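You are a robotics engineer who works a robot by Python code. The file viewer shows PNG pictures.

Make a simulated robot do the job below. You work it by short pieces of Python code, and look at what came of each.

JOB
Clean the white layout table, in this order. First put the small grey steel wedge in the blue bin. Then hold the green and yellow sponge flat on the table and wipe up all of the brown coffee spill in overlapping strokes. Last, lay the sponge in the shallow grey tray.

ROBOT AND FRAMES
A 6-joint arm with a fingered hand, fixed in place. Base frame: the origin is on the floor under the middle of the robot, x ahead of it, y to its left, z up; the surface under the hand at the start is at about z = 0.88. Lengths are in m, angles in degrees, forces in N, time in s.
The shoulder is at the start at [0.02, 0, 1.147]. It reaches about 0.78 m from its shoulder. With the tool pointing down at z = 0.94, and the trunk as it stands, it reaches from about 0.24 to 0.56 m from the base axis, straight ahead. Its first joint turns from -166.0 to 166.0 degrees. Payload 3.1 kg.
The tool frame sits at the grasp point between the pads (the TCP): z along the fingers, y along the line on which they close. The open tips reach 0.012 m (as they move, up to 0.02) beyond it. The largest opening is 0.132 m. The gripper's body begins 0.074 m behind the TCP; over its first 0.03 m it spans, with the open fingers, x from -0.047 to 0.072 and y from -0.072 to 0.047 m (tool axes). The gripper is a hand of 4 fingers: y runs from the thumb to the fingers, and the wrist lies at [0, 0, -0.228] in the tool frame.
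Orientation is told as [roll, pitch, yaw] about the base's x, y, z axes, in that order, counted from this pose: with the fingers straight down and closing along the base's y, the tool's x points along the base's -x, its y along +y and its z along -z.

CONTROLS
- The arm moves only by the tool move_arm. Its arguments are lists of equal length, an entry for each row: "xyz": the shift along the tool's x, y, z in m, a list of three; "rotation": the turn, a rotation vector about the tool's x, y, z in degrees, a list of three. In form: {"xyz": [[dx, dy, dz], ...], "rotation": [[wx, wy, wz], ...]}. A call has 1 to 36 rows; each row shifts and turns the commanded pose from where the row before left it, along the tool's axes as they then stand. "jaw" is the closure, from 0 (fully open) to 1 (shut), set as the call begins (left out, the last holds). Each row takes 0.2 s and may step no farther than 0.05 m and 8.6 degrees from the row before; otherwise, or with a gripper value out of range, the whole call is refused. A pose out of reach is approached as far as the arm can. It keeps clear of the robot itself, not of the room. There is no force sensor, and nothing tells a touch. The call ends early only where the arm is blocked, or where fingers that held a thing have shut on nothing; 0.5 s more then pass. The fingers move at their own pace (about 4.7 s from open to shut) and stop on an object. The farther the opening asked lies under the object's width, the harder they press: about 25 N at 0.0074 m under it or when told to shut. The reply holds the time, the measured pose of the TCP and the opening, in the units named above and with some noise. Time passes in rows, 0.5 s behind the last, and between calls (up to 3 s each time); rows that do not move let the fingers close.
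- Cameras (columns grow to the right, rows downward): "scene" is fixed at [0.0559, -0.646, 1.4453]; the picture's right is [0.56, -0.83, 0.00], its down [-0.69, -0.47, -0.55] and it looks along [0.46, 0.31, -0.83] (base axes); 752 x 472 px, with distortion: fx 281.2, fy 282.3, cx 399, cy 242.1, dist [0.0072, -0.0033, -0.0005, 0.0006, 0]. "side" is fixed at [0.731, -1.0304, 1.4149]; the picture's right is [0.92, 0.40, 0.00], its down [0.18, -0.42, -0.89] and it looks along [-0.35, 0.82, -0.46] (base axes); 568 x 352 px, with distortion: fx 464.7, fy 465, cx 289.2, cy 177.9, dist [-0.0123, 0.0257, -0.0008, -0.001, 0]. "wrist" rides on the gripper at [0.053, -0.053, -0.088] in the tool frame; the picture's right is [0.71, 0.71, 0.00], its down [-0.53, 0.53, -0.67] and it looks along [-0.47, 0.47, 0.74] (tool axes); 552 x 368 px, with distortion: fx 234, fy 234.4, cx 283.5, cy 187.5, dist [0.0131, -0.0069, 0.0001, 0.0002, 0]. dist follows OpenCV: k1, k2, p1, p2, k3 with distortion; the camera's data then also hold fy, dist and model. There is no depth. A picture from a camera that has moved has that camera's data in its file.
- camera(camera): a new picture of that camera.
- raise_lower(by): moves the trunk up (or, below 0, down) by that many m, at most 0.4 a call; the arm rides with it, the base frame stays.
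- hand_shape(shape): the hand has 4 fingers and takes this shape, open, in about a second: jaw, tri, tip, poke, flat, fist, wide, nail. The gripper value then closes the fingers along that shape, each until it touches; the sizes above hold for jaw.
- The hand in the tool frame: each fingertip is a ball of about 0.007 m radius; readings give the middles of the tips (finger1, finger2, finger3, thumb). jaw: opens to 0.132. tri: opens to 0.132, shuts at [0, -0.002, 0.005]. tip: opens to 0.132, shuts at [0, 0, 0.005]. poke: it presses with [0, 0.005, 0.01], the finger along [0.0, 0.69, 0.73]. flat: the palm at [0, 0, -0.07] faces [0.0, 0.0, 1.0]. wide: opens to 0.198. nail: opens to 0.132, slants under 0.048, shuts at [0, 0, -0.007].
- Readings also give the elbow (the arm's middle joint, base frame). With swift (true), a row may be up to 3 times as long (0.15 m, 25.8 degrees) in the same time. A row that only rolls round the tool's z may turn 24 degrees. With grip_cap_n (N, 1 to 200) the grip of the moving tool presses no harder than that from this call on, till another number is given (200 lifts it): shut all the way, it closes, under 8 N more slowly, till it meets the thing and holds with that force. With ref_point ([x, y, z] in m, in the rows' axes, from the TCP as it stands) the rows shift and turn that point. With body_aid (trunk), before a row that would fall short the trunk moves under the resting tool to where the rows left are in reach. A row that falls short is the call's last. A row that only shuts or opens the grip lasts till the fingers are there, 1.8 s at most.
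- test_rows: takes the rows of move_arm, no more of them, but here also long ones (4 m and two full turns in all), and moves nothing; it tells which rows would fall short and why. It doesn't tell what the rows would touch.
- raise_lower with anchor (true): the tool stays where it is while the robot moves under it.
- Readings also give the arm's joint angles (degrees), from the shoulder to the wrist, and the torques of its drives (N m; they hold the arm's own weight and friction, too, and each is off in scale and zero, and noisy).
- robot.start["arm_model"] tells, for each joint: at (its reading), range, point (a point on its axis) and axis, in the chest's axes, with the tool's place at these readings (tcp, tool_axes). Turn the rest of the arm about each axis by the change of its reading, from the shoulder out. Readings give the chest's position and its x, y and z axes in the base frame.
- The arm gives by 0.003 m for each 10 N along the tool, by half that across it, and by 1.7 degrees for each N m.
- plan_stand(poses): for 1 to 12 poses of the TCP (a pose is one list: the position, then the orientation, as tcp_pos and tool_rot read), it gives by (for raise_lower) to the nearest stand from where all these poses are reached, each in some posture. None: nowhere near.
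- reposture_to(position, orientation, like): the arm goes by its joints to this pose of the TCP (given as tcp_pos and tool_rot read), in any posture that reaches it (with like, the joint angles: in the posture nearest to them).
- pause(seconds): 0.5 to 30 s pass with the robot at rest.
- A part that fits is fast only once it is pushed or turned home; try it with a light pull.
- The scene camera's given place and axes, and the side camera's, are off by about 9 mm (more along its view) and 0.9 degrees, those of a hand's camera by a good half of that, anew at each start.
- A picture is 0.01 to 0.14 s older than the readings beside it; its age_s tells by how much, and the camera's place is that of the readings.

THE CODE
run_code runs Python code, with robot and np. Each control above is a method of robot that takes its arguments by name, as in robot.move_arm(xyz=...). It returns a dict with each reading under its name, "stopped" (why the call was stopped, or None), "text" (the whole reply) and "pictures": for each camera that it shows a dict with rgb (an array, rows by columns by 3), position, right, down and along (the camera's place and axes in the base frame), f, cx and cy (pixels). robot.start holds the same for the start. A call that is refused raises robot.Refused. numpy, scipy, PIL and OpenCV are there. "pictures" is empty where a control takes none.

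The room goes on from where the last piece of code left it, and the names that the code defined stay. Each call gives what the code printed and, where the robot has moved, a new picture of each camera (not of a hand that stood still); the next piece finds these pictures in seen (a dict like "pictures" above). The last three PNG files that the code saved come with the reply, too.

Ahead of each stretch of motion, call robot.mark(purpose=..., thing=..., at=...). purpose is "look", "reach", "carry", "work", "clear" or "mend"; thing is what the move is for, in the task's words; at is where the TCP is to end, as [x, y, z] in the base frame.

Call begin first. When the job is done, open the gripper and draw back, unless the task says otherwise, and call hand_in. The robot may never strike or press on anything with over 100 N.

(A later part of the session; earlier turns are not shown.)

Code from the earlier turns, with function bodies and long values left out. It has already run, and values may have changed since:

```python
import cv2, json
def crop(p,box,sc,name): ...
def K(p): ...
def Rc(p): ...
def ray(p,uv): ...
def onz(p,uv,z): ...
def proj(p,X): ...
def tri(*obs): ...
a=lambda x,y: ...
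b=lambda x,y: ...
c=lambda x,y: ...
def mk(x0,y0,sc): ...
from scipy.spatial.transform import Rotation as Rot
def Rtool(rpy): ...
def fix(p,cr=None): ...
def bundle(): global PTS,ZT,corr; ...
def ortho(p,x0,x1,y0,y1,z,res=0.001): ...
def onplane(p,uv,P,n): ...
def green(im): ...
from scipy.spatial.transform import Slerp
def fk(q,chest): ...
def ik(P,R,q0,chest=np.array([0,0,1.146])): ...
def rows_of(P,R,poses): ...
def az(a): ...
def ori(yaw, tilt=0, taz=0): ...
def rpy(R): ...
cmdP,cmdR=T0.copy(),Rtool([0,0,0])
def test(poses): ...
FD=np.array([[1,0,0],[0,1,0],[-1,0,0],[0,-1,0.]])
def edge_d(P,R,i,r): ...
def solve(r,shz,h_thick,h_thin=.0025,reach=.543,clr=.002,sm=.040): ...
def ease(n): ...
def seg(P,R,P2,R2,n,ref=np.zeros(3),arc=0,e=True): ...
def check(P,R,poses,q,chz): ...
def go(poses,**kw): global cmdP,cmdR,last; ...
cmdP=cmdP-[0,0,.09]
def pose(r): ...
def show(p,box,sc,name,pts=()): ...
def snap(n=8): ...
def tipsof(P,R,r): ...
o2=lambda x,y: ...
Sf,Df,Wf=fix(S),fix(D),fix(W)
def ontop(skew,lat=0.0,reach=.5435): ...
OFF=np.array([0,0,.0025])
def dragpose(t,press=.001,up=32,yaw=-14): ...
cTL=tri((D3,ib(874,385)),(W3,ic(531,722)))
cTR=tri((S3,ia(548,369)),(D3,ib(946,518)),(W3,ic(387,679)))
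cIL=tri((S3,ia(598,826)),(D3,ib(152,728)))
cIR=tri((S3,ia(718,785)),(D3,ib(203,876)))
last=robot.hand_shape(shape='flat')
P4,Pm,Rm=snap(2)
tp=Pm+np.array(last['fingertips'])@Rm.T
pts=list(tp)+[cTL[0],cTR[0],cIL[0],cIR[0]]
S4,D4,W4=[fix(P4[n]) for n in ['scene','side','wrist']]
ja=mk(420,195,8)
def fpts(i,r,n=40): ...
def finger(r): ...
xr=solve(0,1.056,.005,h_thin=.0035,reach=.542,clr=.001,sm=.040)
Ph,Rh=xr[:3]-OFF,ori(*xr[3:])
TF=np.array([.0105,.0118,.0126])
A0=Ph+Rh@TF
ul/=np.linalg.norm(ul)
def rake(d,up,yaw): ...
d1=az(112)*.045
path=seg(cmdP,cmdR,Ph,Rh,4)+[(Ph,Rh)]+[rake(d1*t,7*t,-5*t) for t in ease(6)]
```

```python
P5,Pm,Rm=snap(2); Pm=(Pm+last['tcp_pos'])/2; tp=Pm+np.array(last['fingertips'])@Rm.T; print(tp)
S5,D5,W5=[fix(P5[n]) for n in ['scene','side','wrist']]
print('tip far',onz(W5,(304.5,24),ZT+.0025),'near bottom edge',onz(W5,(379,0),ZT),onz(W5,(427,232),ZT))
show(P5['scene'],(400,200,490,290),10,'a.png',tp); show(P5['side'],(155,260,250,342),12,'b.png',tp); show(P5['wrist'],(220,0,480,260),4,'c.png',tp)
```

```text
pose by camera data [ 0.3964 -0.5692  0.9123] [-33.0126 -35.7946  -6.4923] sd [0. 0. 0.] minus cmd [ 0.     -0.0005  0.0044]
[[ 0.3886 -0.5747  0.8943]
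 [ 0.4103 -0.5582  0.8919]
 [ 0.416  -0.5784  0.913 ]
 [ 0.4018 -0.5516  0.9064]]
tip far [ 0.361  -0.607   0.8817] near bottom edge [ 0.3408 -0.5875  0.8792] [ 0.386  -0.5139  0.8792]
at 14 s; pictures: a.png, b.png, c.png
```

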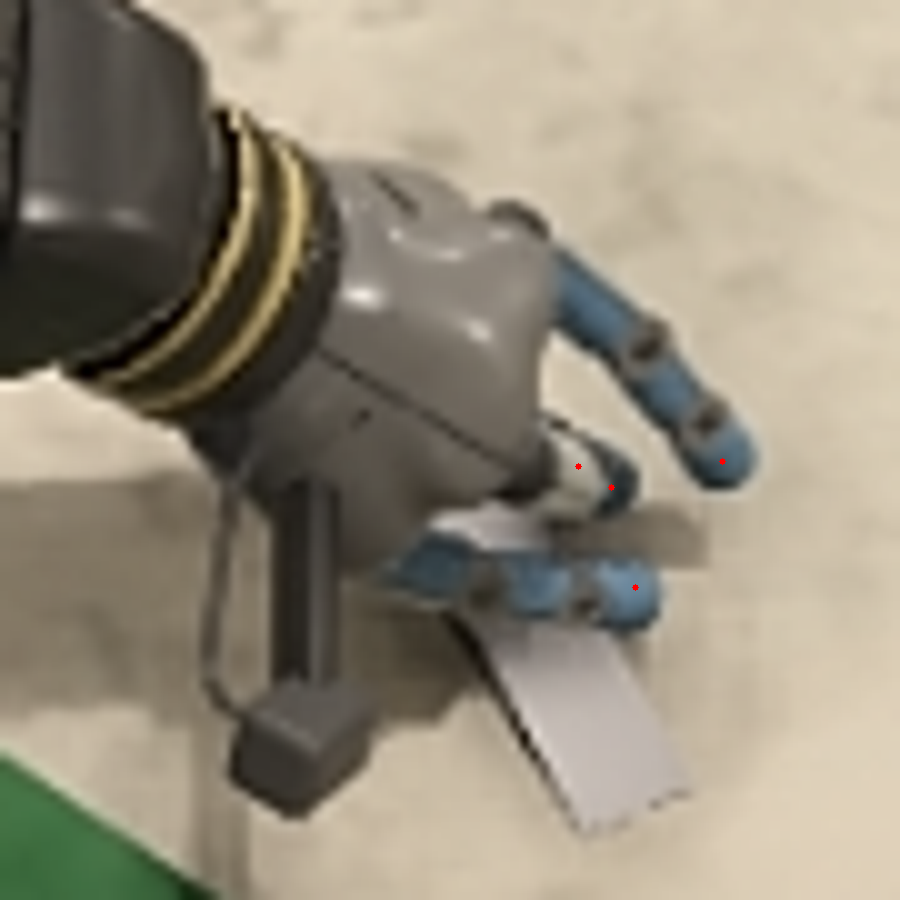

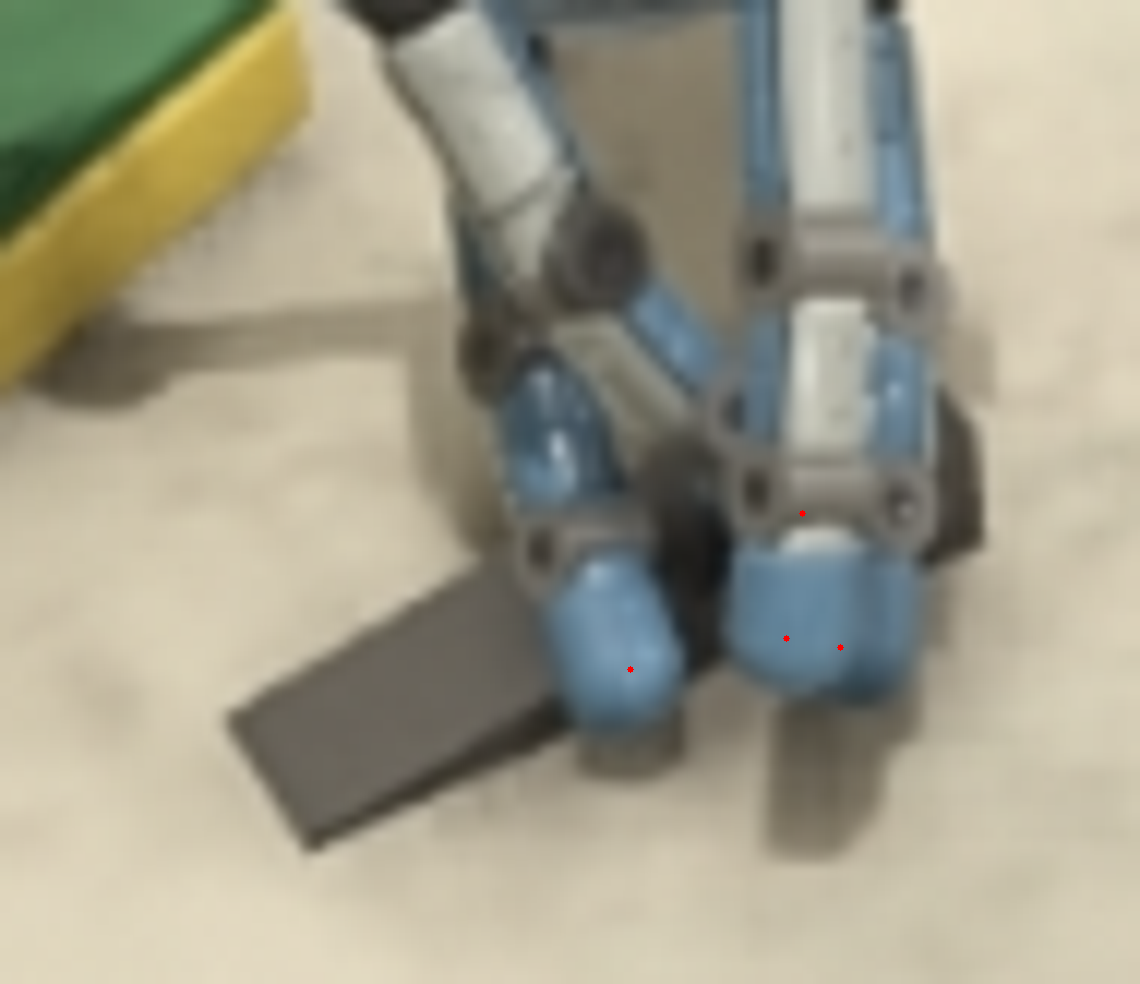

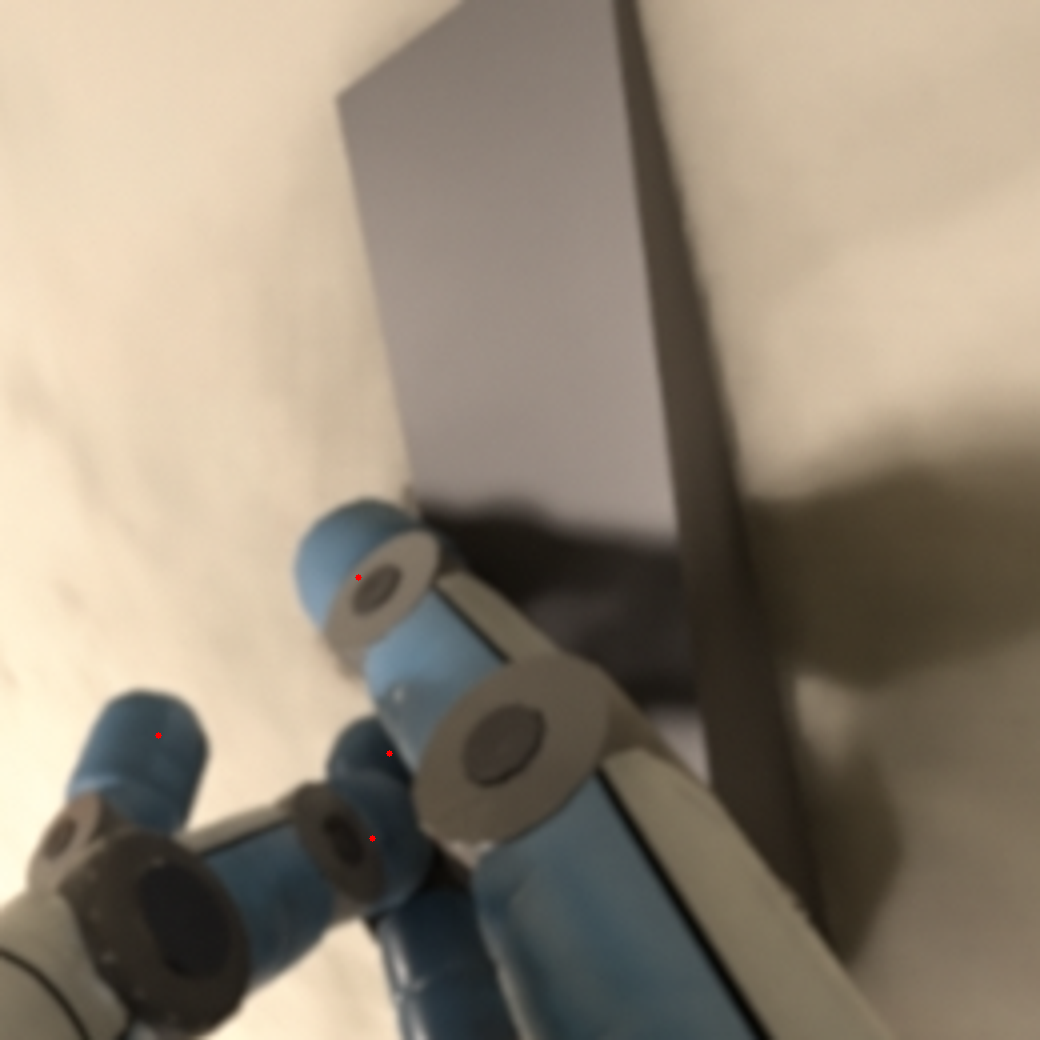

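```python
B0=A0+d1; B2=np.array([.372,-.428,B0[2]]); B1=B0+az(108)*.06
path=[]
for t in ease(14):
    B=(1-t)**2*B0+2*t*(1-t)*B1+t*t*B2
    path.append(rake(B-A0-[0,0,.003*min(1,t/.08)],7+32*(1-(1-t)**1.6),-5-8*t))
check(cmdP,cmdR,path,last['joint angles'],1.056)
print([np.round((p+OFF+r@[.021,0,.0124])[2]-.007-ZT,4) for p,r in path[::3]])
robot.mark(purpose='work',thing='small grey steel wedge',at=path[-1][0].tolist())
go(path)
```

```text
rows 14 max step 0.012870858037088054 3.7148938751384732
[ 0.3955 -0.5656  0.9067] [  57   62    0   53    4   19 -133] 0.0 0.5174
[ 0.3941 -0.5605  0.9047] [  57   63    0   52    3   23 -131] 0.0 0.5195
[ 0.3924 -0.5536  0.9045] [  56   63    0   50    2   27 -129] 0.0 0.5223
[ 0.3904 -0.5451  0.9043] [  56   63    0   48    1   33 -127] 0.0 0.5255
[ 0.3882 -0.5351  0.9039] [  55   63    0   46    0   39 -126] 0.0 0.5286
[ 0.386  -0.524   0.9034] [  55   63    0   44    0   44 -125] 0.0 0.5312
[ 0.3838 -0.512   0.9029] [  54   63    0   43    0   48 -123] 0.0 0.5326
[ 0.3818 -0.4994  0.9025] [  54   63    0   43    0   52 -122] 0.0 0.5326
[ 0.3799 -0.4867  0.902 ] [  53   62    0   44    0   54 -121] 0.0 0.531
[ 0.3782 -0.4743  0.9016] [  53   60    0   46    0   55 -119] 0.0 0.5278
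[ 0.3768 -0.4628  0.9013] [  52   59    0   50   -1   55 -118] 0.0 0.5234
[ 0.3757 -0.4529  0.9012] [  52   57    0   53   -1   55 -117] 0.0 0.5184
[ 0.3748 -0.4451  0.9011] [  51   55    0   56   -1   54 -116] 0.0 0.5135
[ 0.3743 -0.44    0.901 ] [  51   54    0   58   -1   53 -116] 0.0 0.5098
[np.float64(0.0023), np.float64(0.0005), np.float64(0.0005), np.float64(0.0005), np.float64(0.0005)]
clock: 17.4
tcp_pos: [0.3732, -0.4415, 0.9045]
tool_rot: [-7.4, -13.3, -23.7]
finger_gap: 0.0
shape: flat
fingertips: [[0.0186, 0.0006, 0.0129], [0.0004, 0.0245, 0.0131], [-0.0181, 0.0004, 0.0129], [0.0, 0.02, -0.0063]]
joint angles: [51.1, 53.5, 0.0, 58.3, -0.6, 53.1, -116.2]
joint torques: [-0.13, -10.2, 0.78, -2.98, 0.21, 0.57, 0.03]
elbow: [0.1708, -0.1872, 1.1972]
joints allow a turn about the tool's z of: [280.0, -50.0]
trunk travel left (down, up): [-0.182, 0.204]
chest position: [0.001, -0.001, 1.0562]
chest axes: [[1.0, 0.0, -0.0008], [0.0, 1.0, 0.0003], [0.0008, -0.0003, 1.0]]
stopped None | cmd [ 0.3743 -0.44    0.901 ] [ -7.449 -13.345 -23.885] err [-0.0011 -0.0015  0.0035]
at 17 s; pictures: scene, wrist, side
```

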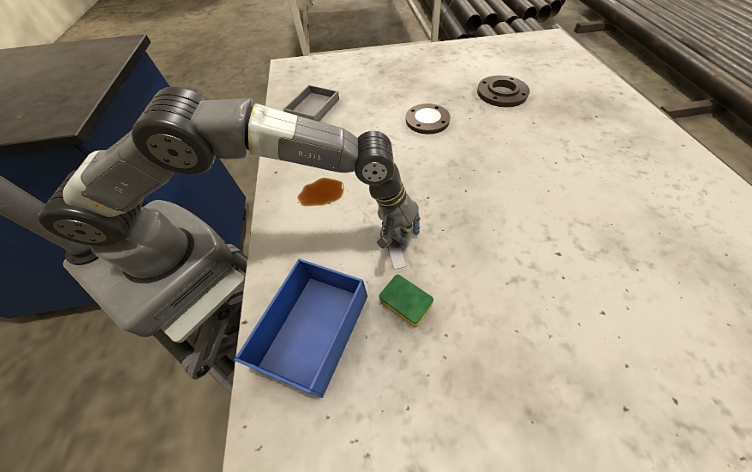

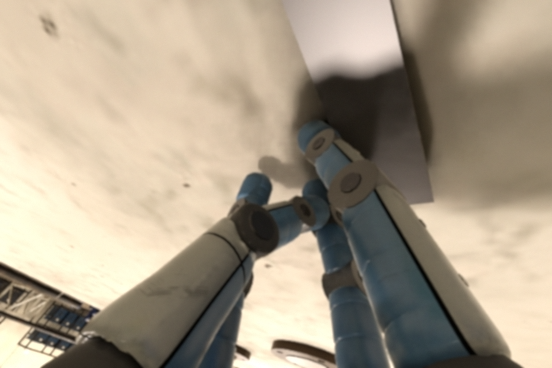

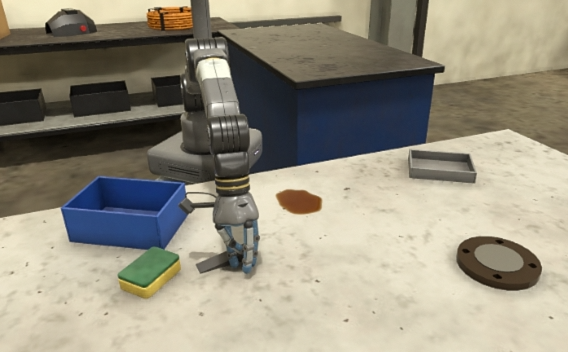

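```python
P6,Pm,Rm=snap(2)
S6,D6,W6=[fix(P6[n]) for n in ['scene','side','wrist']]
nT=onz(W6,(433,201.5),ZT+.0205); print('near thick top',nT,'near edge',onz(W6,(389,0),ZT+.007))
print('tip corners',onz(S6,(394,268.5),ZT+.002),onz(S6,(405.5,265),ZT+.002),onz(D6,(196,264),ZT+.002),onz(D6,(200,273),ZT+.002))
def wedge_pts(th,ang):
    u=az(ang); n=az(ang-90); th=np.r_[th[:2],ZT]
    return [th-n*.014+[0,0,.0205],th+n*.014+[0,0,.0205],th-u*.1-n*.014+[0,0,.002],th-u*.1+n*.014+[0,0,.002]]
tn_=(onz(S6,(394,268.5),ZT+.002)+onz(D6,(196,264),ZT+.002))/2
ang=np.degrees(np.arctan2(*(nT-tn_)[[1,0]])); th=nT+az(ang-90)*.014; print(ang,th,np.linalg.norm((nT-tn_)[:2]))
wp=wedge_pts(th,ang)
show(P6['scene'],(360,205,440,285),10,'a.png',wp); show(P6['side'],(180,215,275,290),10,'b.png',wp); show(P6['wrist'],(220,0,480,260),3,'c.png',wp)
```

```text
pose by camera data [ 0.3733 -0.4404  0.9035] [ -7.2231 -13.3444 -23.7458] sd [0. 0. 0.] minus cmd [-0.001  -0.0004  0.0025]
near thick top [ 0.3523 -0.3836  0.8997] near edge [ 0.3081 -0.4363  0.8862]
tip corners [ 0.2887 -0.4575  0.8812] [ 0.3101 -0.474   0.8812] [ 0.2893 -0.4583  0.8812] [ 0.3107 -0.4776  0.8812]
49.5363482519843 [ 0.363  -0.3927  0.8997] 0.09761369338508753
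at 17 s; pictures: a.png, b.png, c.png
```

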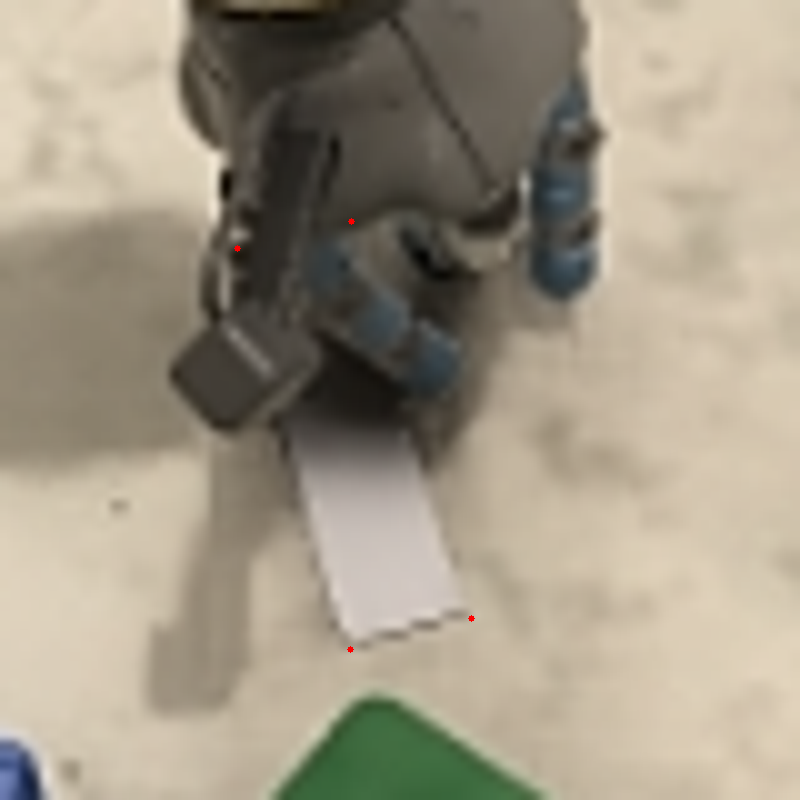

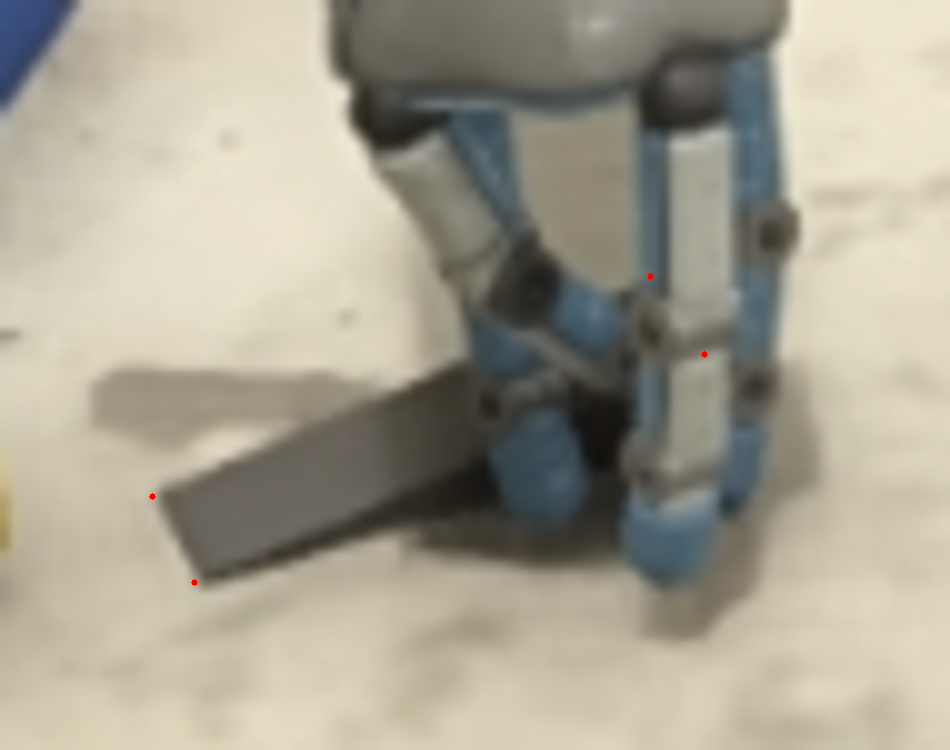

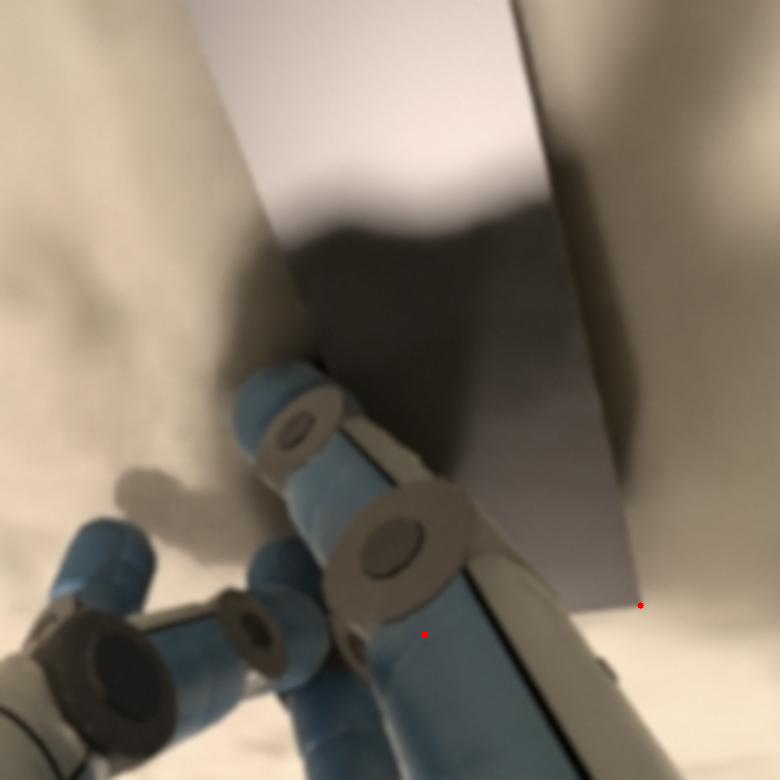

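```python
ang=49.7; th=np.array([.3637,-.392,0]); G=th-az(ang)*.032+[0,0,ZT+.0137]; Rg=ori(ang-45)
robot.mark(purpose='reach',thing='small grey steel wedge',at=G.tolist())
p1=[(cmdP+az(-40)*.003+[0,0,.008],cmdR),(cmdP+az(-40)*.003+[0,0,.024],cmdR)]
path=p1+seg(*p1[-1],G-OFF+[0,0,.037],Rg,6,arc=.004)
check(cmdP,cmdR,path,last['joint angles'],1.056)
go(path)
last=robot.hand_shape(shape='jaw'); print(last['text'])
P7,Pm,Rm=snap(2); wp=wedge_pts(th,ang)
show(P7['side'],(180,195,295,300),8,'b.png',wp); show(P7['wrist'],(150,0,410,260),4,'c.png',wp)
```

```text
rows 8 max step 0.016000000000000014 7.231513246775204
[ 0.3766 -0.442   0.909 ] [  51   54    0   56   -1   55 -115] 0.0 0.5138
[ 0.3766 -0.442   0.925 ] [  51   53    0   54   -1   57 -116] 0.0 0.5163
[ 0.3732 -0.4394  0.9265] [  51   54    0   53    0   60 -119] 0.0 0.5185
[ 0.3671 -0.4348  0.9288] [  51   55    0   50    0   64 -125] 0.0 0.5225
[ 0.3598 -0.4292  0.9302] [  52   56    0   47    1   70 -132] 0.0 0.5273
[ 0.3525 -0.4236  0.9299] [  52   58    0   43    1   75 -139] 0.0 0.5318
[ 0.3464 -0.419   0.9285] [  52   59    0   40    0   79 -144] 0.0 0.5351
[ 0.343  -0.4164  0.9274] [  52   60    0   39    0   81 -147] 0.0 0.5369
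clock: 19.6
tcp_pos: [0.3424, -0.4179, 0.9301]
tool_rot: [0.0, -0.2, 4.7]
finger_gap: 0.0
shape: flat
fingertips: [[0.0174, -0.0006, 0.0123], [0.0, 0.0226, 0.0124], [-0.0181, 0.0004, 0.0129], [0.0, 0.02, -0.0063]]
joint angles: [52.5, 59.5, 0.0, 39.7, 0.2, 80.6, -147.3]
joint torques: [0.47, -12.7, 0.8, -4.47, -0.1, 0.17, 0.05]
elbow: [0.1738, -0.1999, 1.1685]
joints allow a turn about the tool's z of: [320.0, -20.0]
trunk travel left (down, up): [-0.182, 0.204]
chest position: [0.0011, -0.0011, 1.0562]
chest axes: [[1.0, 0.0, -0.0009], [0.0, 1.0, 0.0003], [0.0009, -0.0003, 1.0]]
stopped None | cmd [ 0.343  -0.4164  0.9274] [0.  0.  4.7] err [-0.0006 -0.0015  0.0027]
clock: 20.5
tcp_pos: [0.3425, -0.418, 0.93]
tool_rot: [0.0, -0.2, 4.6]
finger_gap: 0.1322
shape: jaw
fingertips: [[0.0715, -0.0002, 0.0062], [0.0003, 0.0722, 0.0059], [-0.071, 0.0, 0.0062], [0.0001, -0.0702, 0.0074]]
joint angles: [52.5, 59.5, 0.0, 39.7, 0.2, 80.6, -147.2]
joint torques: [0.3, -13.06, 0.89, -4.12, -0.05, 0.08, 0.01]
elbow: [0.1738, -0.1999, 1.1685]
trunk travel left (down, up): [-0.182, 0.204]
chest position: [0.0012, -0.0012, 1.0562]
chest axes: [[1.0, 0.0, -0.001], [0.0, 1.0, 0.0004], [0.001, -0.0004, 1.0]]
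pose by camera data [ 0.3416 -0.4178  0.9284] [ 0.1505 -0.2407  4.7698] sd [0. 0. 0.] minus cmd [-0.0014 -0.0014  0.0009]
at 20 s; pictures: scene, wrist, side, b.png, c.png
```

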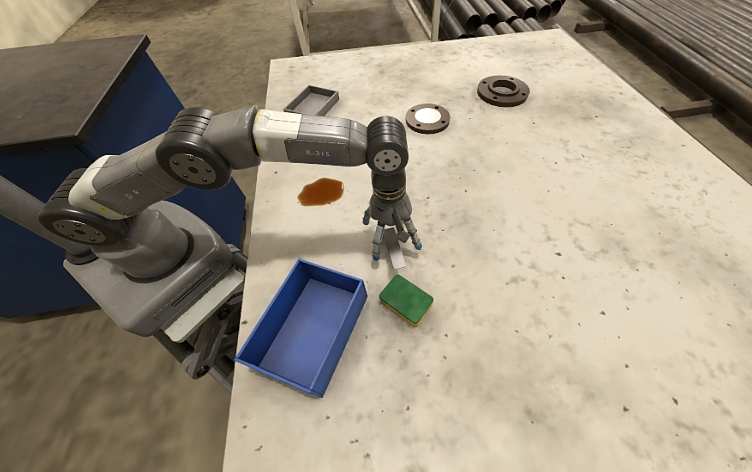

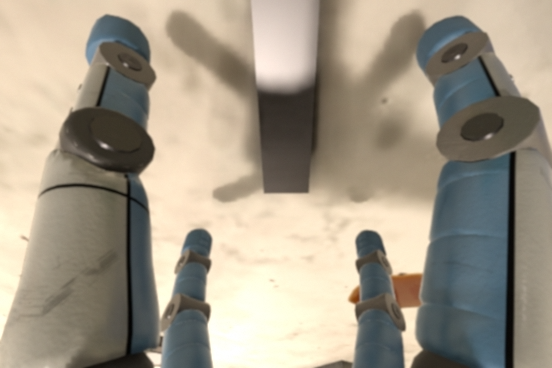

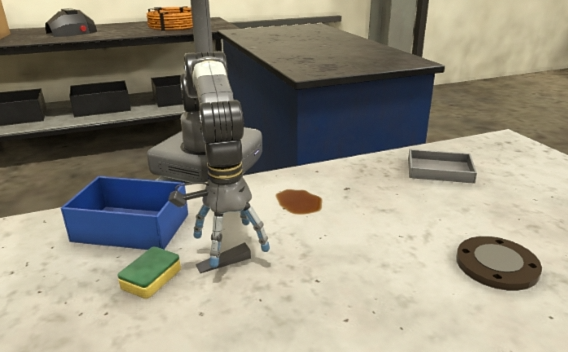

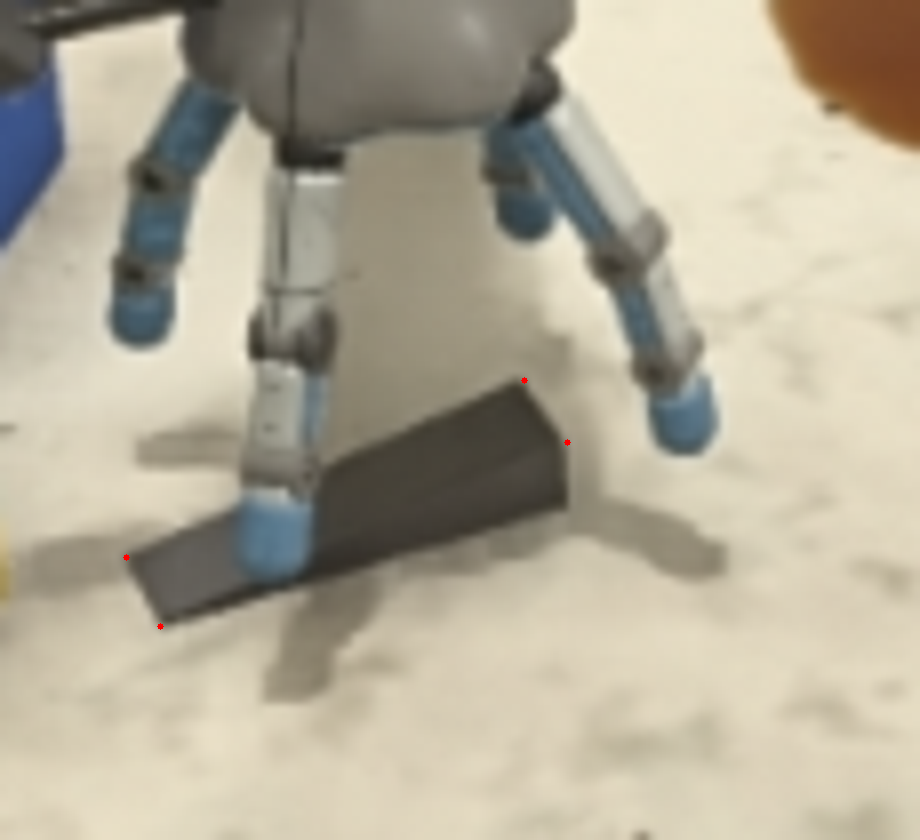

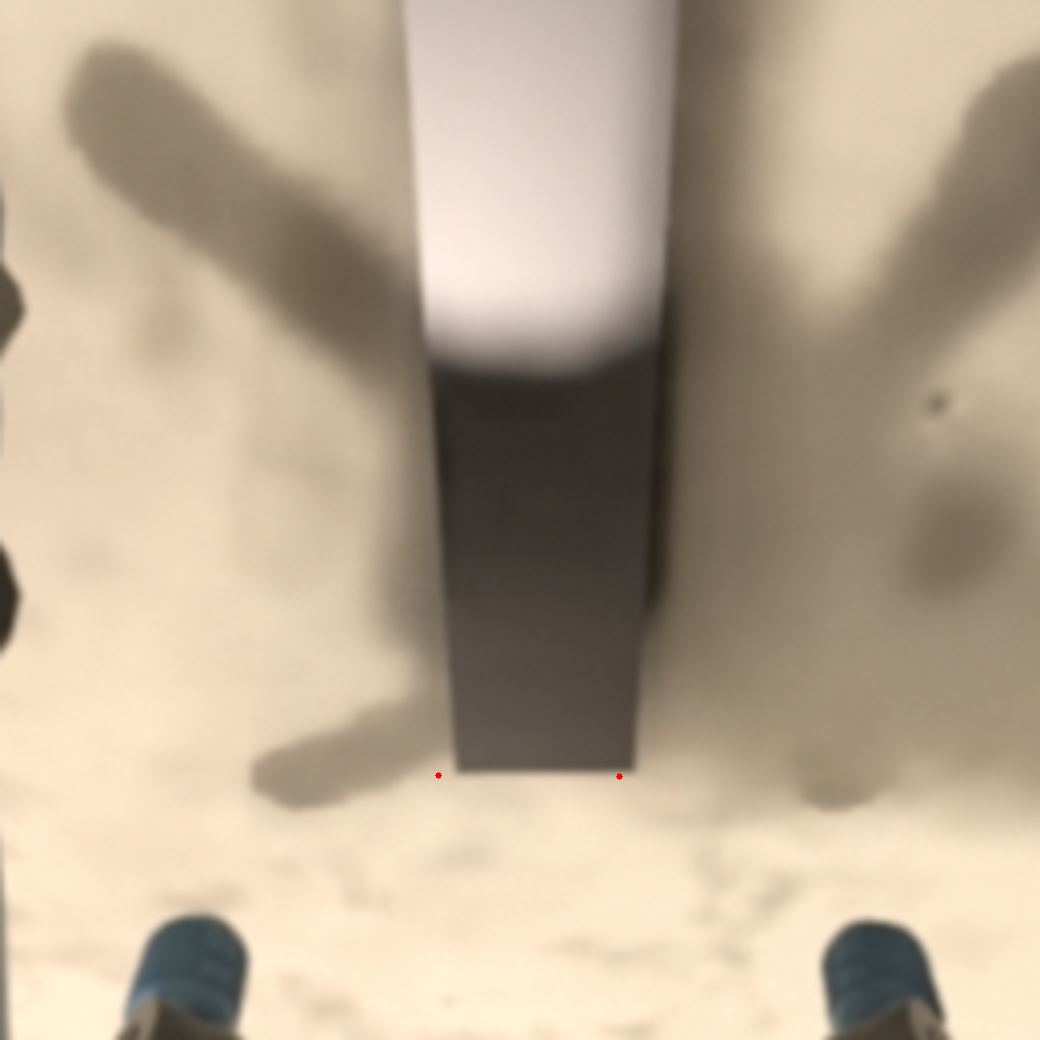

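```python
G2=G+az(140)*.0015+az(50)*.001
go(seg(cmdP,cmdR,G2-OFF,Rg,6),jaw=0.45)
go([(cmdP,cmdR)]*3,jaw=1.0)
P8,Pm,Rm=snap(2)
show(P8['side'],(180,205,275,290),10,'b.png',wp); show(P8['wrist'],(150,0,410,260),4,'c.png',wp)
```

```text
clock: 22.2
tcp_pos: [0.3422, -0.4148, 0.8927]
tool_rot: [0.0, -0.1, 4.6]
finger_gap: 0.0669
shape: jaw
fingertips: [[0.0374, 0.0003, 0.0049], [0.0004, 0.0377, 0.0057], [-0.0385, -0.0001, 0.0053], [-0.0002, -0.0412, 0.005]]
joint angles: [52.3, 60.1, 0.0, 46.3, 0.1, 73.5, -147.1]
joint torques: [0.23, -12.21, 0.76, -4.01, -0.08, 0.24, 0.04]
elbow: [0.1763, -0.2059, 1.1664]
joints allow a turn about the tool's z of: [320.0, -20.0]
trunk travel left (down, up): [-0.182, 0.204]
chest position: [0.0011, -0.0011, 1.0562]
chest axes: [[1.0, 0.0, -0.001], [0.0, 1.0, 0.0004], [0.001, -0.0004, 1.0]]
stopped None | cmd [ 0.3425 -0.4147  0.8904] [0.  0.  4.7] err [-0.0003 -0.0001  0.0023]
clock: 24.3
tcp_pos: [0.3422, -0.415, 0.8922]
tool_rot: [0.0, -0.2, 4.6]
finger_gap: 0.0406
shape: jaw
fingertips: [[0.0249, -0.0005, 0.004], [-0.0001, 0.0248, 0.0035], [-0.0244, 0.0, 0.0034], [-0.0001, -0.0243, 0.0045]]
joint angles: [52.3, 60.2, 0.0, 46.3, 0.2, 73.4, -147.1]
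joint torques: [0.2, -12.42, 0.79, -4.42, 0.03, 0.26, 0.01]
elbow: [0.1763, -0.2059, 1.1664]
joints allow a turn about the tool's z of: [320.0, -20.0]
trunk travel left (down, up): [-0.182, 0.204]
chest position: [0.0012, -0.0013, 1.0562]
chest axes: [[1.0, 0.0, -0.001], [0.0, 1.0, 0.0006], [0.001, -0.0006, 1.0]]
stopped None | cmd [ 0.3425 -0.4147  0.8904] [0.  0.  4.7] err [-0.0003 -0.0003  0.0018]
pose by camera data [ 0.3414 -0.4174  0.8921] [ 0.0533 -0.2192  4.8417] sd [0. 0. 0.] minus cmd [-0.0011 -0.0027  0.0016]
at 24 s; pictures: scene, wrist, side, b.png, c.png
```

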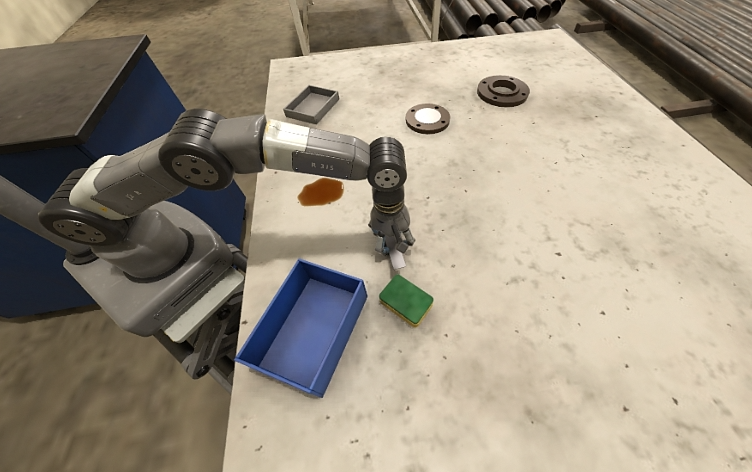

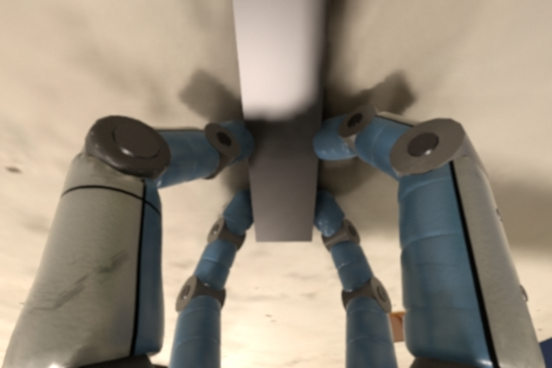

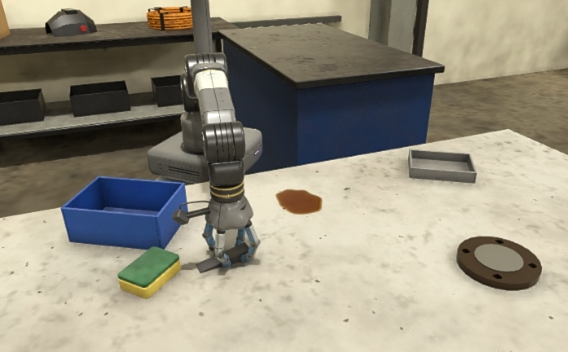

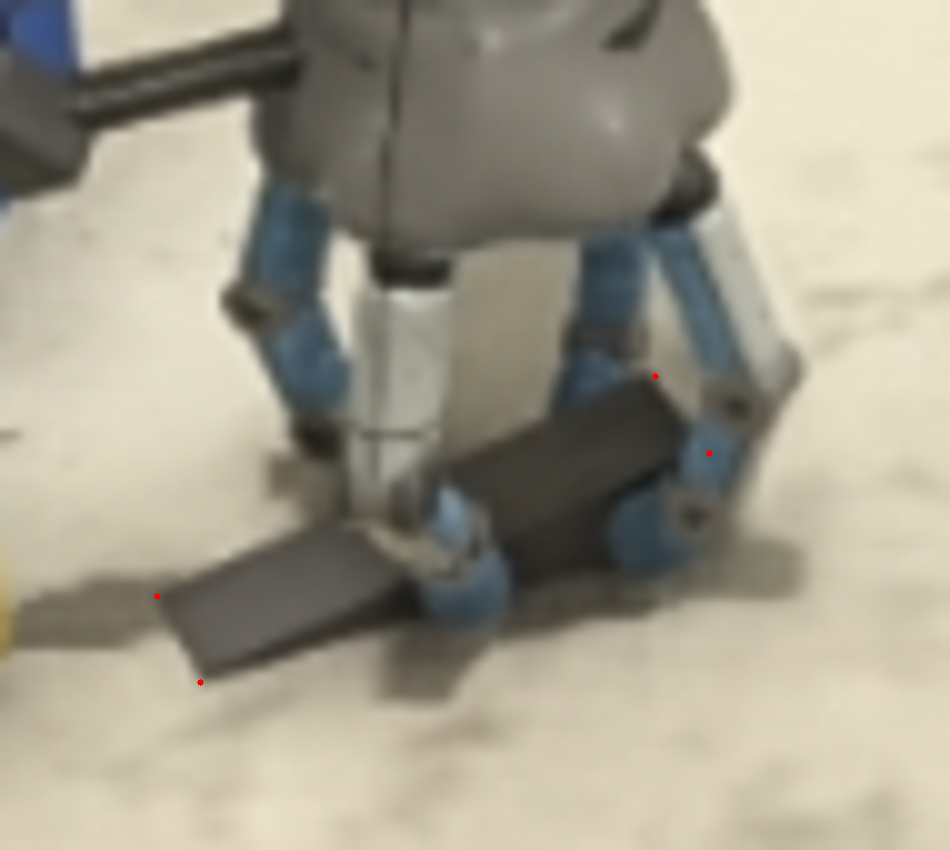

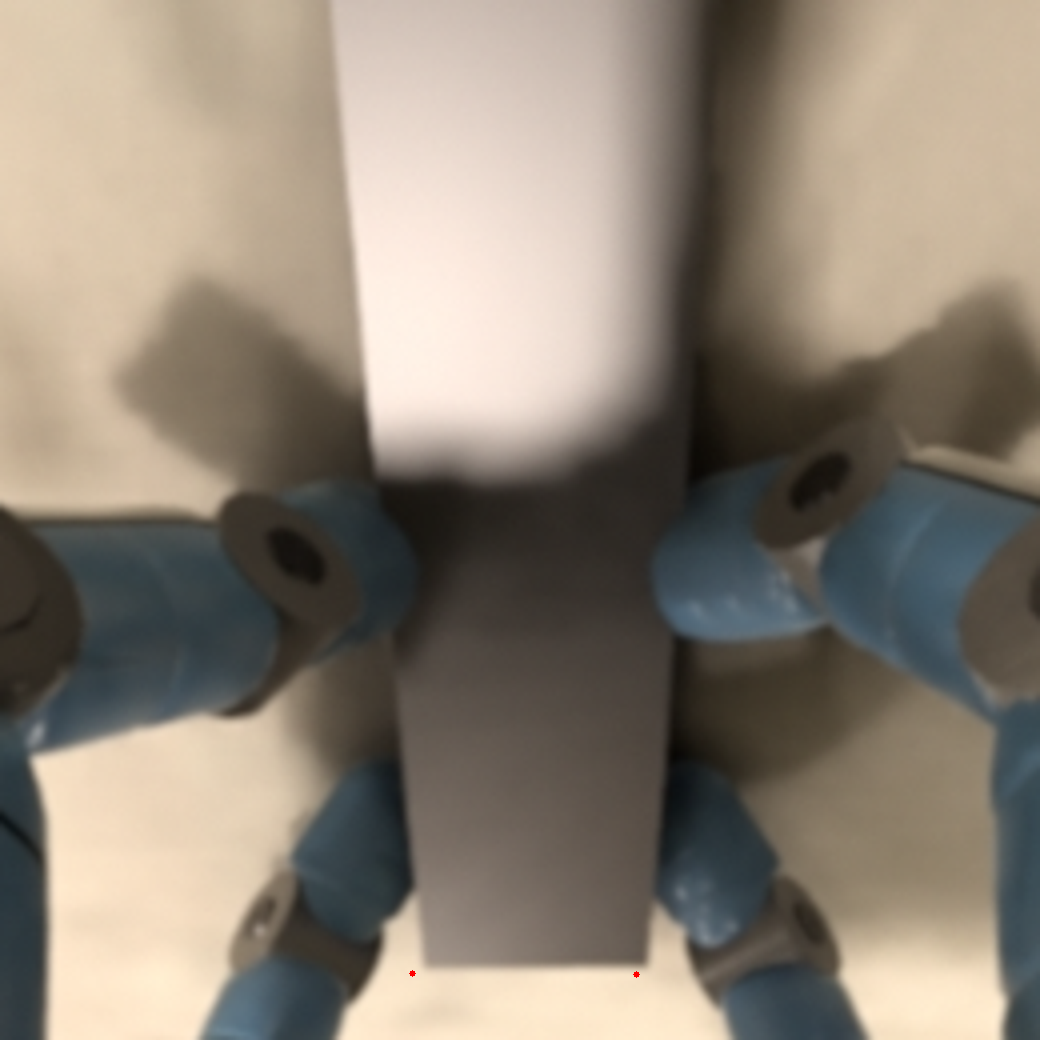

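```python
BC=np.mean([PTS['bin%d'%i] for i in (1,2,3,4)],0); print(BC)
Pb=np.r_[BC[:2],.8965]+az(14.4)*.018; Rb=ori(14.4-45)
robot.mark(purpose='carry',thing='small grey steel wedge',at=Pb.tolist())
go([(cmdP+[0,0,z]+az(130)*z*z*4,cmdR) for z in [.004,.012,.022,.034,.046]])
```

```text
[ 0.0921 -0.4035  0.9577]
clock: 25.8
tcp_pos: [0.3359, -0.4102, 0.9374]
tool_rot: [0.0, -0.2, 4.6]
finger_gap: 0.041
shape: jaw
fingertips: [[0.0249, -0.0005, 0.004], [-0.0001, 0.0248, 0.0035], [-0.0244, 0.0, 0.0034], [-0.0001, -0.0236, 0.0035]]
joint angles: [52.4, 54.9, 0.0, 46.6, 0.2, 78.3, -147.2]
joint torques: [0.38, -13.32, 0.91, -5.13, -0.06, 0.15, 0.02]
elbow: [0.1677, -0.1941, 1.1881]
joints allow a turn about the tool's z of: [320.0, -20.0]
trunk travel left (down, up): [-0.182, 0.204]
chest position: [0.0013, -0.0014, 1.0562]
chest axes: [[1.0, 0.0, -0.0012], [0.0, 1.0, 0.0007], [0.0012, -0.0007, 1.0]]
stopped None | cmd [ 0.3371 -0.4082  0.9364] [0.  0.  4.7] err [-0.0012 -0.002   0.001 ]
at 26 s; pictures: scene, wrist, side
```

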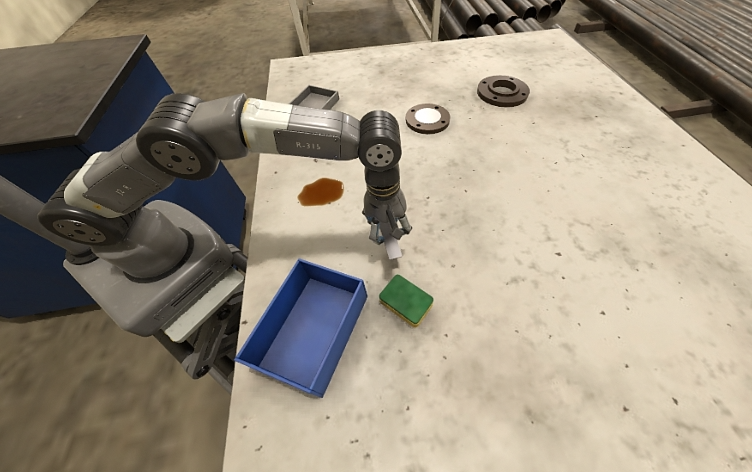

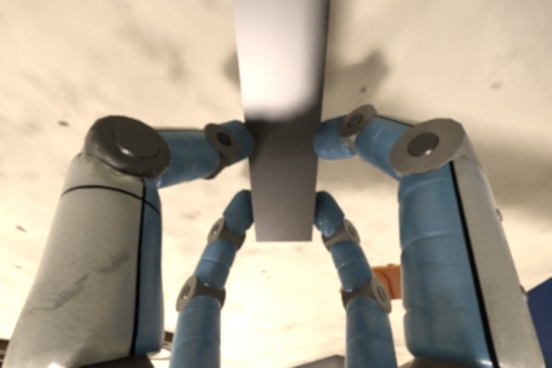

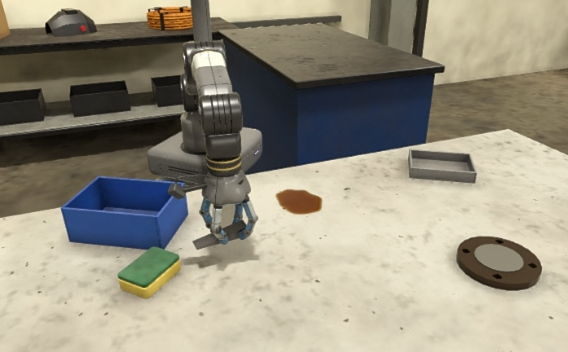

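```python
# floor height from the inner corner of the bin
ic_=PTS['bin1']+az(194.4)*.004+az(-75.6)*.004
o,d=ray(Sf,a(359,473)); t=((ic_-o)[:2]@d[:2])/(d[:2]@d[:2]); print('floor',o+d*t,ic_)
ic_=PTS['bin4']+az(14.4)*.004+az(-75.6)*.004
o,d=ray(Df,b(261,227)); t=((ic_-o)[:2]@d[:2])/(d[:2]@d[:2]); print('floor',o+d*t,ic_)
from scipy.interpolate import make_interp_spline, BSpline
def curve(ctrl,Ra,Rb_,n,r0=0,r1=1):
    ctrl=np.array(ctrl); k=min(2,len(ctrl)-1); m=len(ctrl)
    sp=BSpline(np.r_[[0]*k,np.linspace(0,1,m-k+1),[1]*k],ctrl,k); u=np.linspace(0,1,500); X=sp(u)
    L=np.r_[0,np.cumsum(np.linalg.norm(np.diff(X,axis=0),axis=1))]; sl=Slerp([0,1],Rot.from_matrix([Ra,Rb_]))
    return [(sp(np.interp(t*L[-1],L,u)),sl(np.clip((t-r0)/(r1-r0),0,1)).as_matrix()) for t in ease(n)]
path=curve([cmdP,[.315,-.40,1.005],[Pb[0],Pb[1],1.005],[Pb[0],Pb[1],.95],[Pb[0],Pb[1],.906]],cmdR,Rb,16,0,.7)
check(cmdP,cmdR,path,last['joint angles'],1.056)
go(path)
```

```text
floor [ 0.1669 -0.3171  0.8836] [ 0.1681 -0.3175  0.9575]
floor [-0.0169 -0.3637  0.882 ] [-0.0164 -0.3631  0.957 ]
rows 16 max step 0.02841277474137067 4.2376743861607205
[ 0.3339 -0.4072  0.9448] [  52   54    0   46    0   79 -146] 0.0 0.5279
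[ 0.3277 -0.4057  0.9571] [  53   52    0   48    0   80 -144] 0.0 0.5259
[ 0.3167 -0.404   0.9712] [  54   49    0   51    0   80 -142] 0.0 0.5219
[ 0.3002 -0.4023  0.9847] [  55   45    0   55    0   80 -140] 0.0 0.5152
[ 0.2784 -0.401   0.9952] [  57   41    0   60    0   79 -139] 0.0 0.506
[ 0.2529 -0.4001  1.0018] [  60   37    0   66    0   77 -137] 0.0 0.495
[ 0.2254 -0.3996  1.0047] [  63   33    0   71    0   76 -136] 0.0 0.4832
[ 0.197  -0.3995  1.0048] [  66   30    0   76    0   74 -135] 0.0 0.4717
[ 0.1686 -0.3993  1.0034] [  69   28    0   80    0   72 -135] 0.0 0.4611
[ 0.1412 -0.3992  0.9995] [  73   26    0   84    0   70 -134] 0.0 0.4513
[ 0.1168 -0.3991  0.9901] [  76   25    0   87    0   67 -136] 0.0 0.4417
[ 0.1096 -0.3991  0.9683] [  77   26    0   90    0   63 -137] 0.0 0.4326
[ 0.1096 -0.3991  0.9469] [  77   28    0   93    0   59 -137] 0.0 0.4261
[ 0.1096 -0.3991  0.9289] [  77   30    0   94    0   56 -137] 0.0 0.4215
[ 0.1096 -0.3991  0.915 ] [  77   31    0   95    0   54 -137] 0.0 0.4184
[ 0.1096 -0.3991  0.906 ] [  77   32    0   96    0   52 -137] 0.0 0.4166
clock: 29.5
tcp_pos: [0.1076, -0.399, 0.9074]
tool_rot: [0.1, 0.0, -30.6]
finger_gap: 0.041
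shape: jaw
fingertips: [[0.0249, -0.0005, 0.004], [-0.0001, 0.0248, 0.0035], [-0.0241, 0.0003, 0.0046], [-0.0001, -0.0236, 0.0035]]
joint angles: [77.7, 31.8, 0.0, 95.6, 0.1, 52.6, -137.2]
joint torques: [0.0, -10.63, 0.88, -4.34, -0.07, 0.07, 0.07]
elbow: [0.0544, -0.1695, 1.2715]
joints allow a turn about the tool's z of: [310.0, -30.0]
trunk travel left (down, up): [-0.182, 0.204]
chest position: [0.0006, -0.0009, 1.0573]
chest axes: [[1.0, 0.0, -0.0004], [0.0, 1.0, 0.0005], [0.0004, -0.0005, 1.0]]
stopped None | cmd [ 0.1096 -0.3991  0.906 ] [  0.    0.  -30.6] err [-0.002   0.0001  0.0014]
at 30 s; pictures: scene, wrist, side
```

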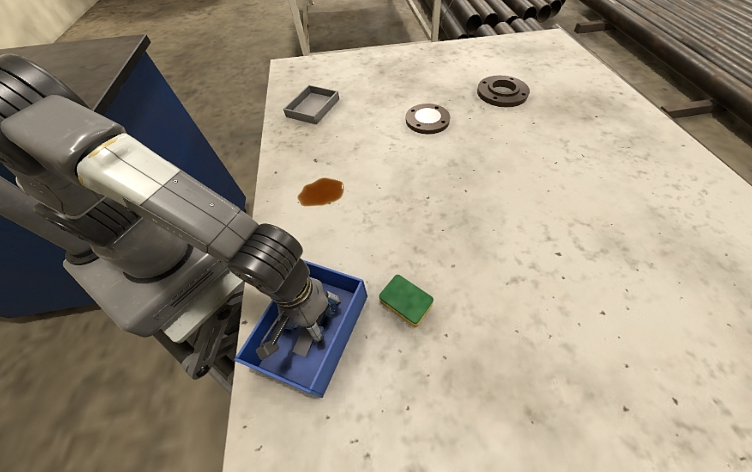

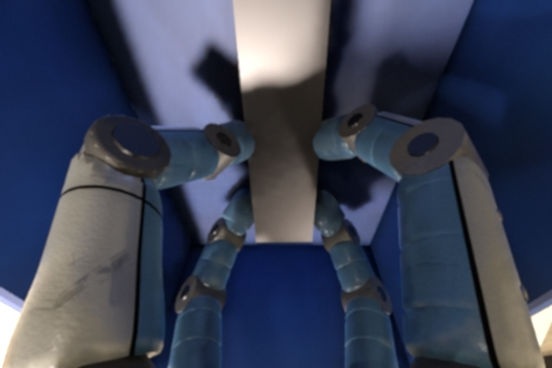

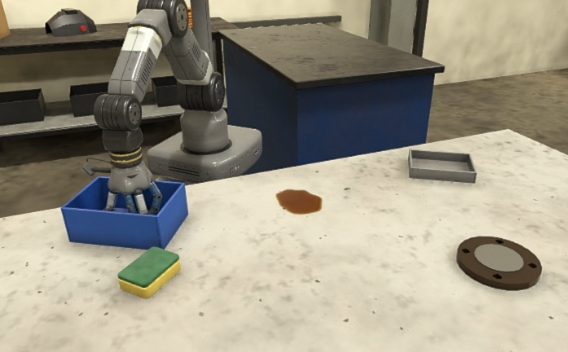

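```python
go([(np.r_[cmdP[:2],z],cmdR) for z in [.900,.896,.8943]])
robot.mark(purpose='clear',thing='small grey steel wedge',at=[float(cmdP[0]),float(cmdP[1]),1.0])
go([(cmdP,cmdR)],jaw=0.45)
z=ZT+.030
for z in [ZT+.028,ZT+.029,ZT+.030,ZT+.031]:
    m1=green(ortho(Sf,.15,.33,-.62,-.42,z,.0005));m2=green(ortho(Df,.15,.33,-.62,-.42,z,.0005))
    ys,xs=np.nonzero(m1&m2); r=cv2.minAreaRect(np.c_[.15+xs*.0005,-.42-ys*.0005].astype(np.float32)*1000)
    print(round(z,4),round((m1&m2).sum()/(m1|m2).sum(),3),np.round(r[0],1),np.round(r[1],1),round(r[2],1))
for k in ['bin1','bin2','bin3','t1','t2','t3','t4']: print(k,PTS[k])
```

```text
clock: 30.6
tcp_pos: [0.1098, -0.3988, 0.8972]
tool_rot: [0.1, -0.1, -30.6]
finger_gap: 0.041
shape: jaw
fingertips: [[0.0249, -0.0005, 0.004], [-0.0001, 0.0248, 0.0035], [-0.0241, 0.0003, 0.0046], [-0.0001, -0.0236, 0.0035]]
joint angles: [77.6, 33.0, 0.0, 96.1, 0.1, 50.9, -137.2]
joint torques: [0.01, -8.87, 0.75, -3.98, 0.13, -0.01, 0.0]
elbow: [0.0598, -0.1748, 1.2713]
joints allow a turn about the tool's z of: [310.0, -30.0]
trunk travel left (down, up): [-0.182, 0.204]
chest position: [0.0004, -0.0005, 1.0574]
chest axes: [[1.0, 0.0, -0.0001], [0.0, 1.0, 0.0001], [0.0001, -0.0001, 1.0]]
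stopped None | cmd [ 0.1096 -0.3991  0.8943] [  0.    0.  -30.6] err [0.0002 0.0003 0.0029]
clock: 33.1
tcp_pos: [0.11, -0.3993, 0.8982]
tool_rot: [0.0, 0.0, -30.6]
finger_gap: 0.0684
shape: jaw
fingertips: [[0.0387, 0.0001, 0.0044], [0.0003, 0.0398, 0.0057], [-0.0399, 0.0006, 0.0058], [-0.0002, -0.0417, 0.0042]]
joint angles: [77.5, 32.9, 0.0, 96.1, 0.0, 50.9, -137.0]
joint torques: [0.43, -8.05, 0.89, -2.69, -0.03, 0.22, 0.02]
elbow: [0.0601, -0.1722, 1.2702]
joints allow a turn about the tool's z of: [310.0, -30.0]
trunk travel left (down, up): [-0.182, 0.204]
chest position: [0.0005, -0.0004, 1.0574]
chest axes: [[1.0, 0.0, -0.0003], [0.0, 1.0, 0.0], [0.0003, 0.0, 1.0]]
stopped None | cmd [ 0.1096 -0.3991  0.8943] [  0.    0.  -30.6] err [ 0.0004 -0.0002  0.0039]
0.9072 0.925 [ 237.7 -521.6] [94.1 64. ] 87.0
0.9082 0.933 [ 237.4 -521.9] [93.9 64.1] 87.0
0.9092 0.932 [ 237.  -522.1] [93.7 64. ] 86.8
0.9102 0.899 [ 237.  -522.4] [93.7 63.6] 87.7
bin1 [ 0.1709 -0.3126  0.9575]
bin2 [ 0.2047 -0.4459  0.9583]
bin3 [ 0.0141 -0.4954  0.9578]
t1 [0.5618 0.1723 0.9075]
t2 [0.5847 0.0548 0.9077]
t3 [0.7411 0.0914 0.9081]
t4 [0.7155 0.2037 0.908 ]
at 33 s; pictures: scene, wrist, side
```

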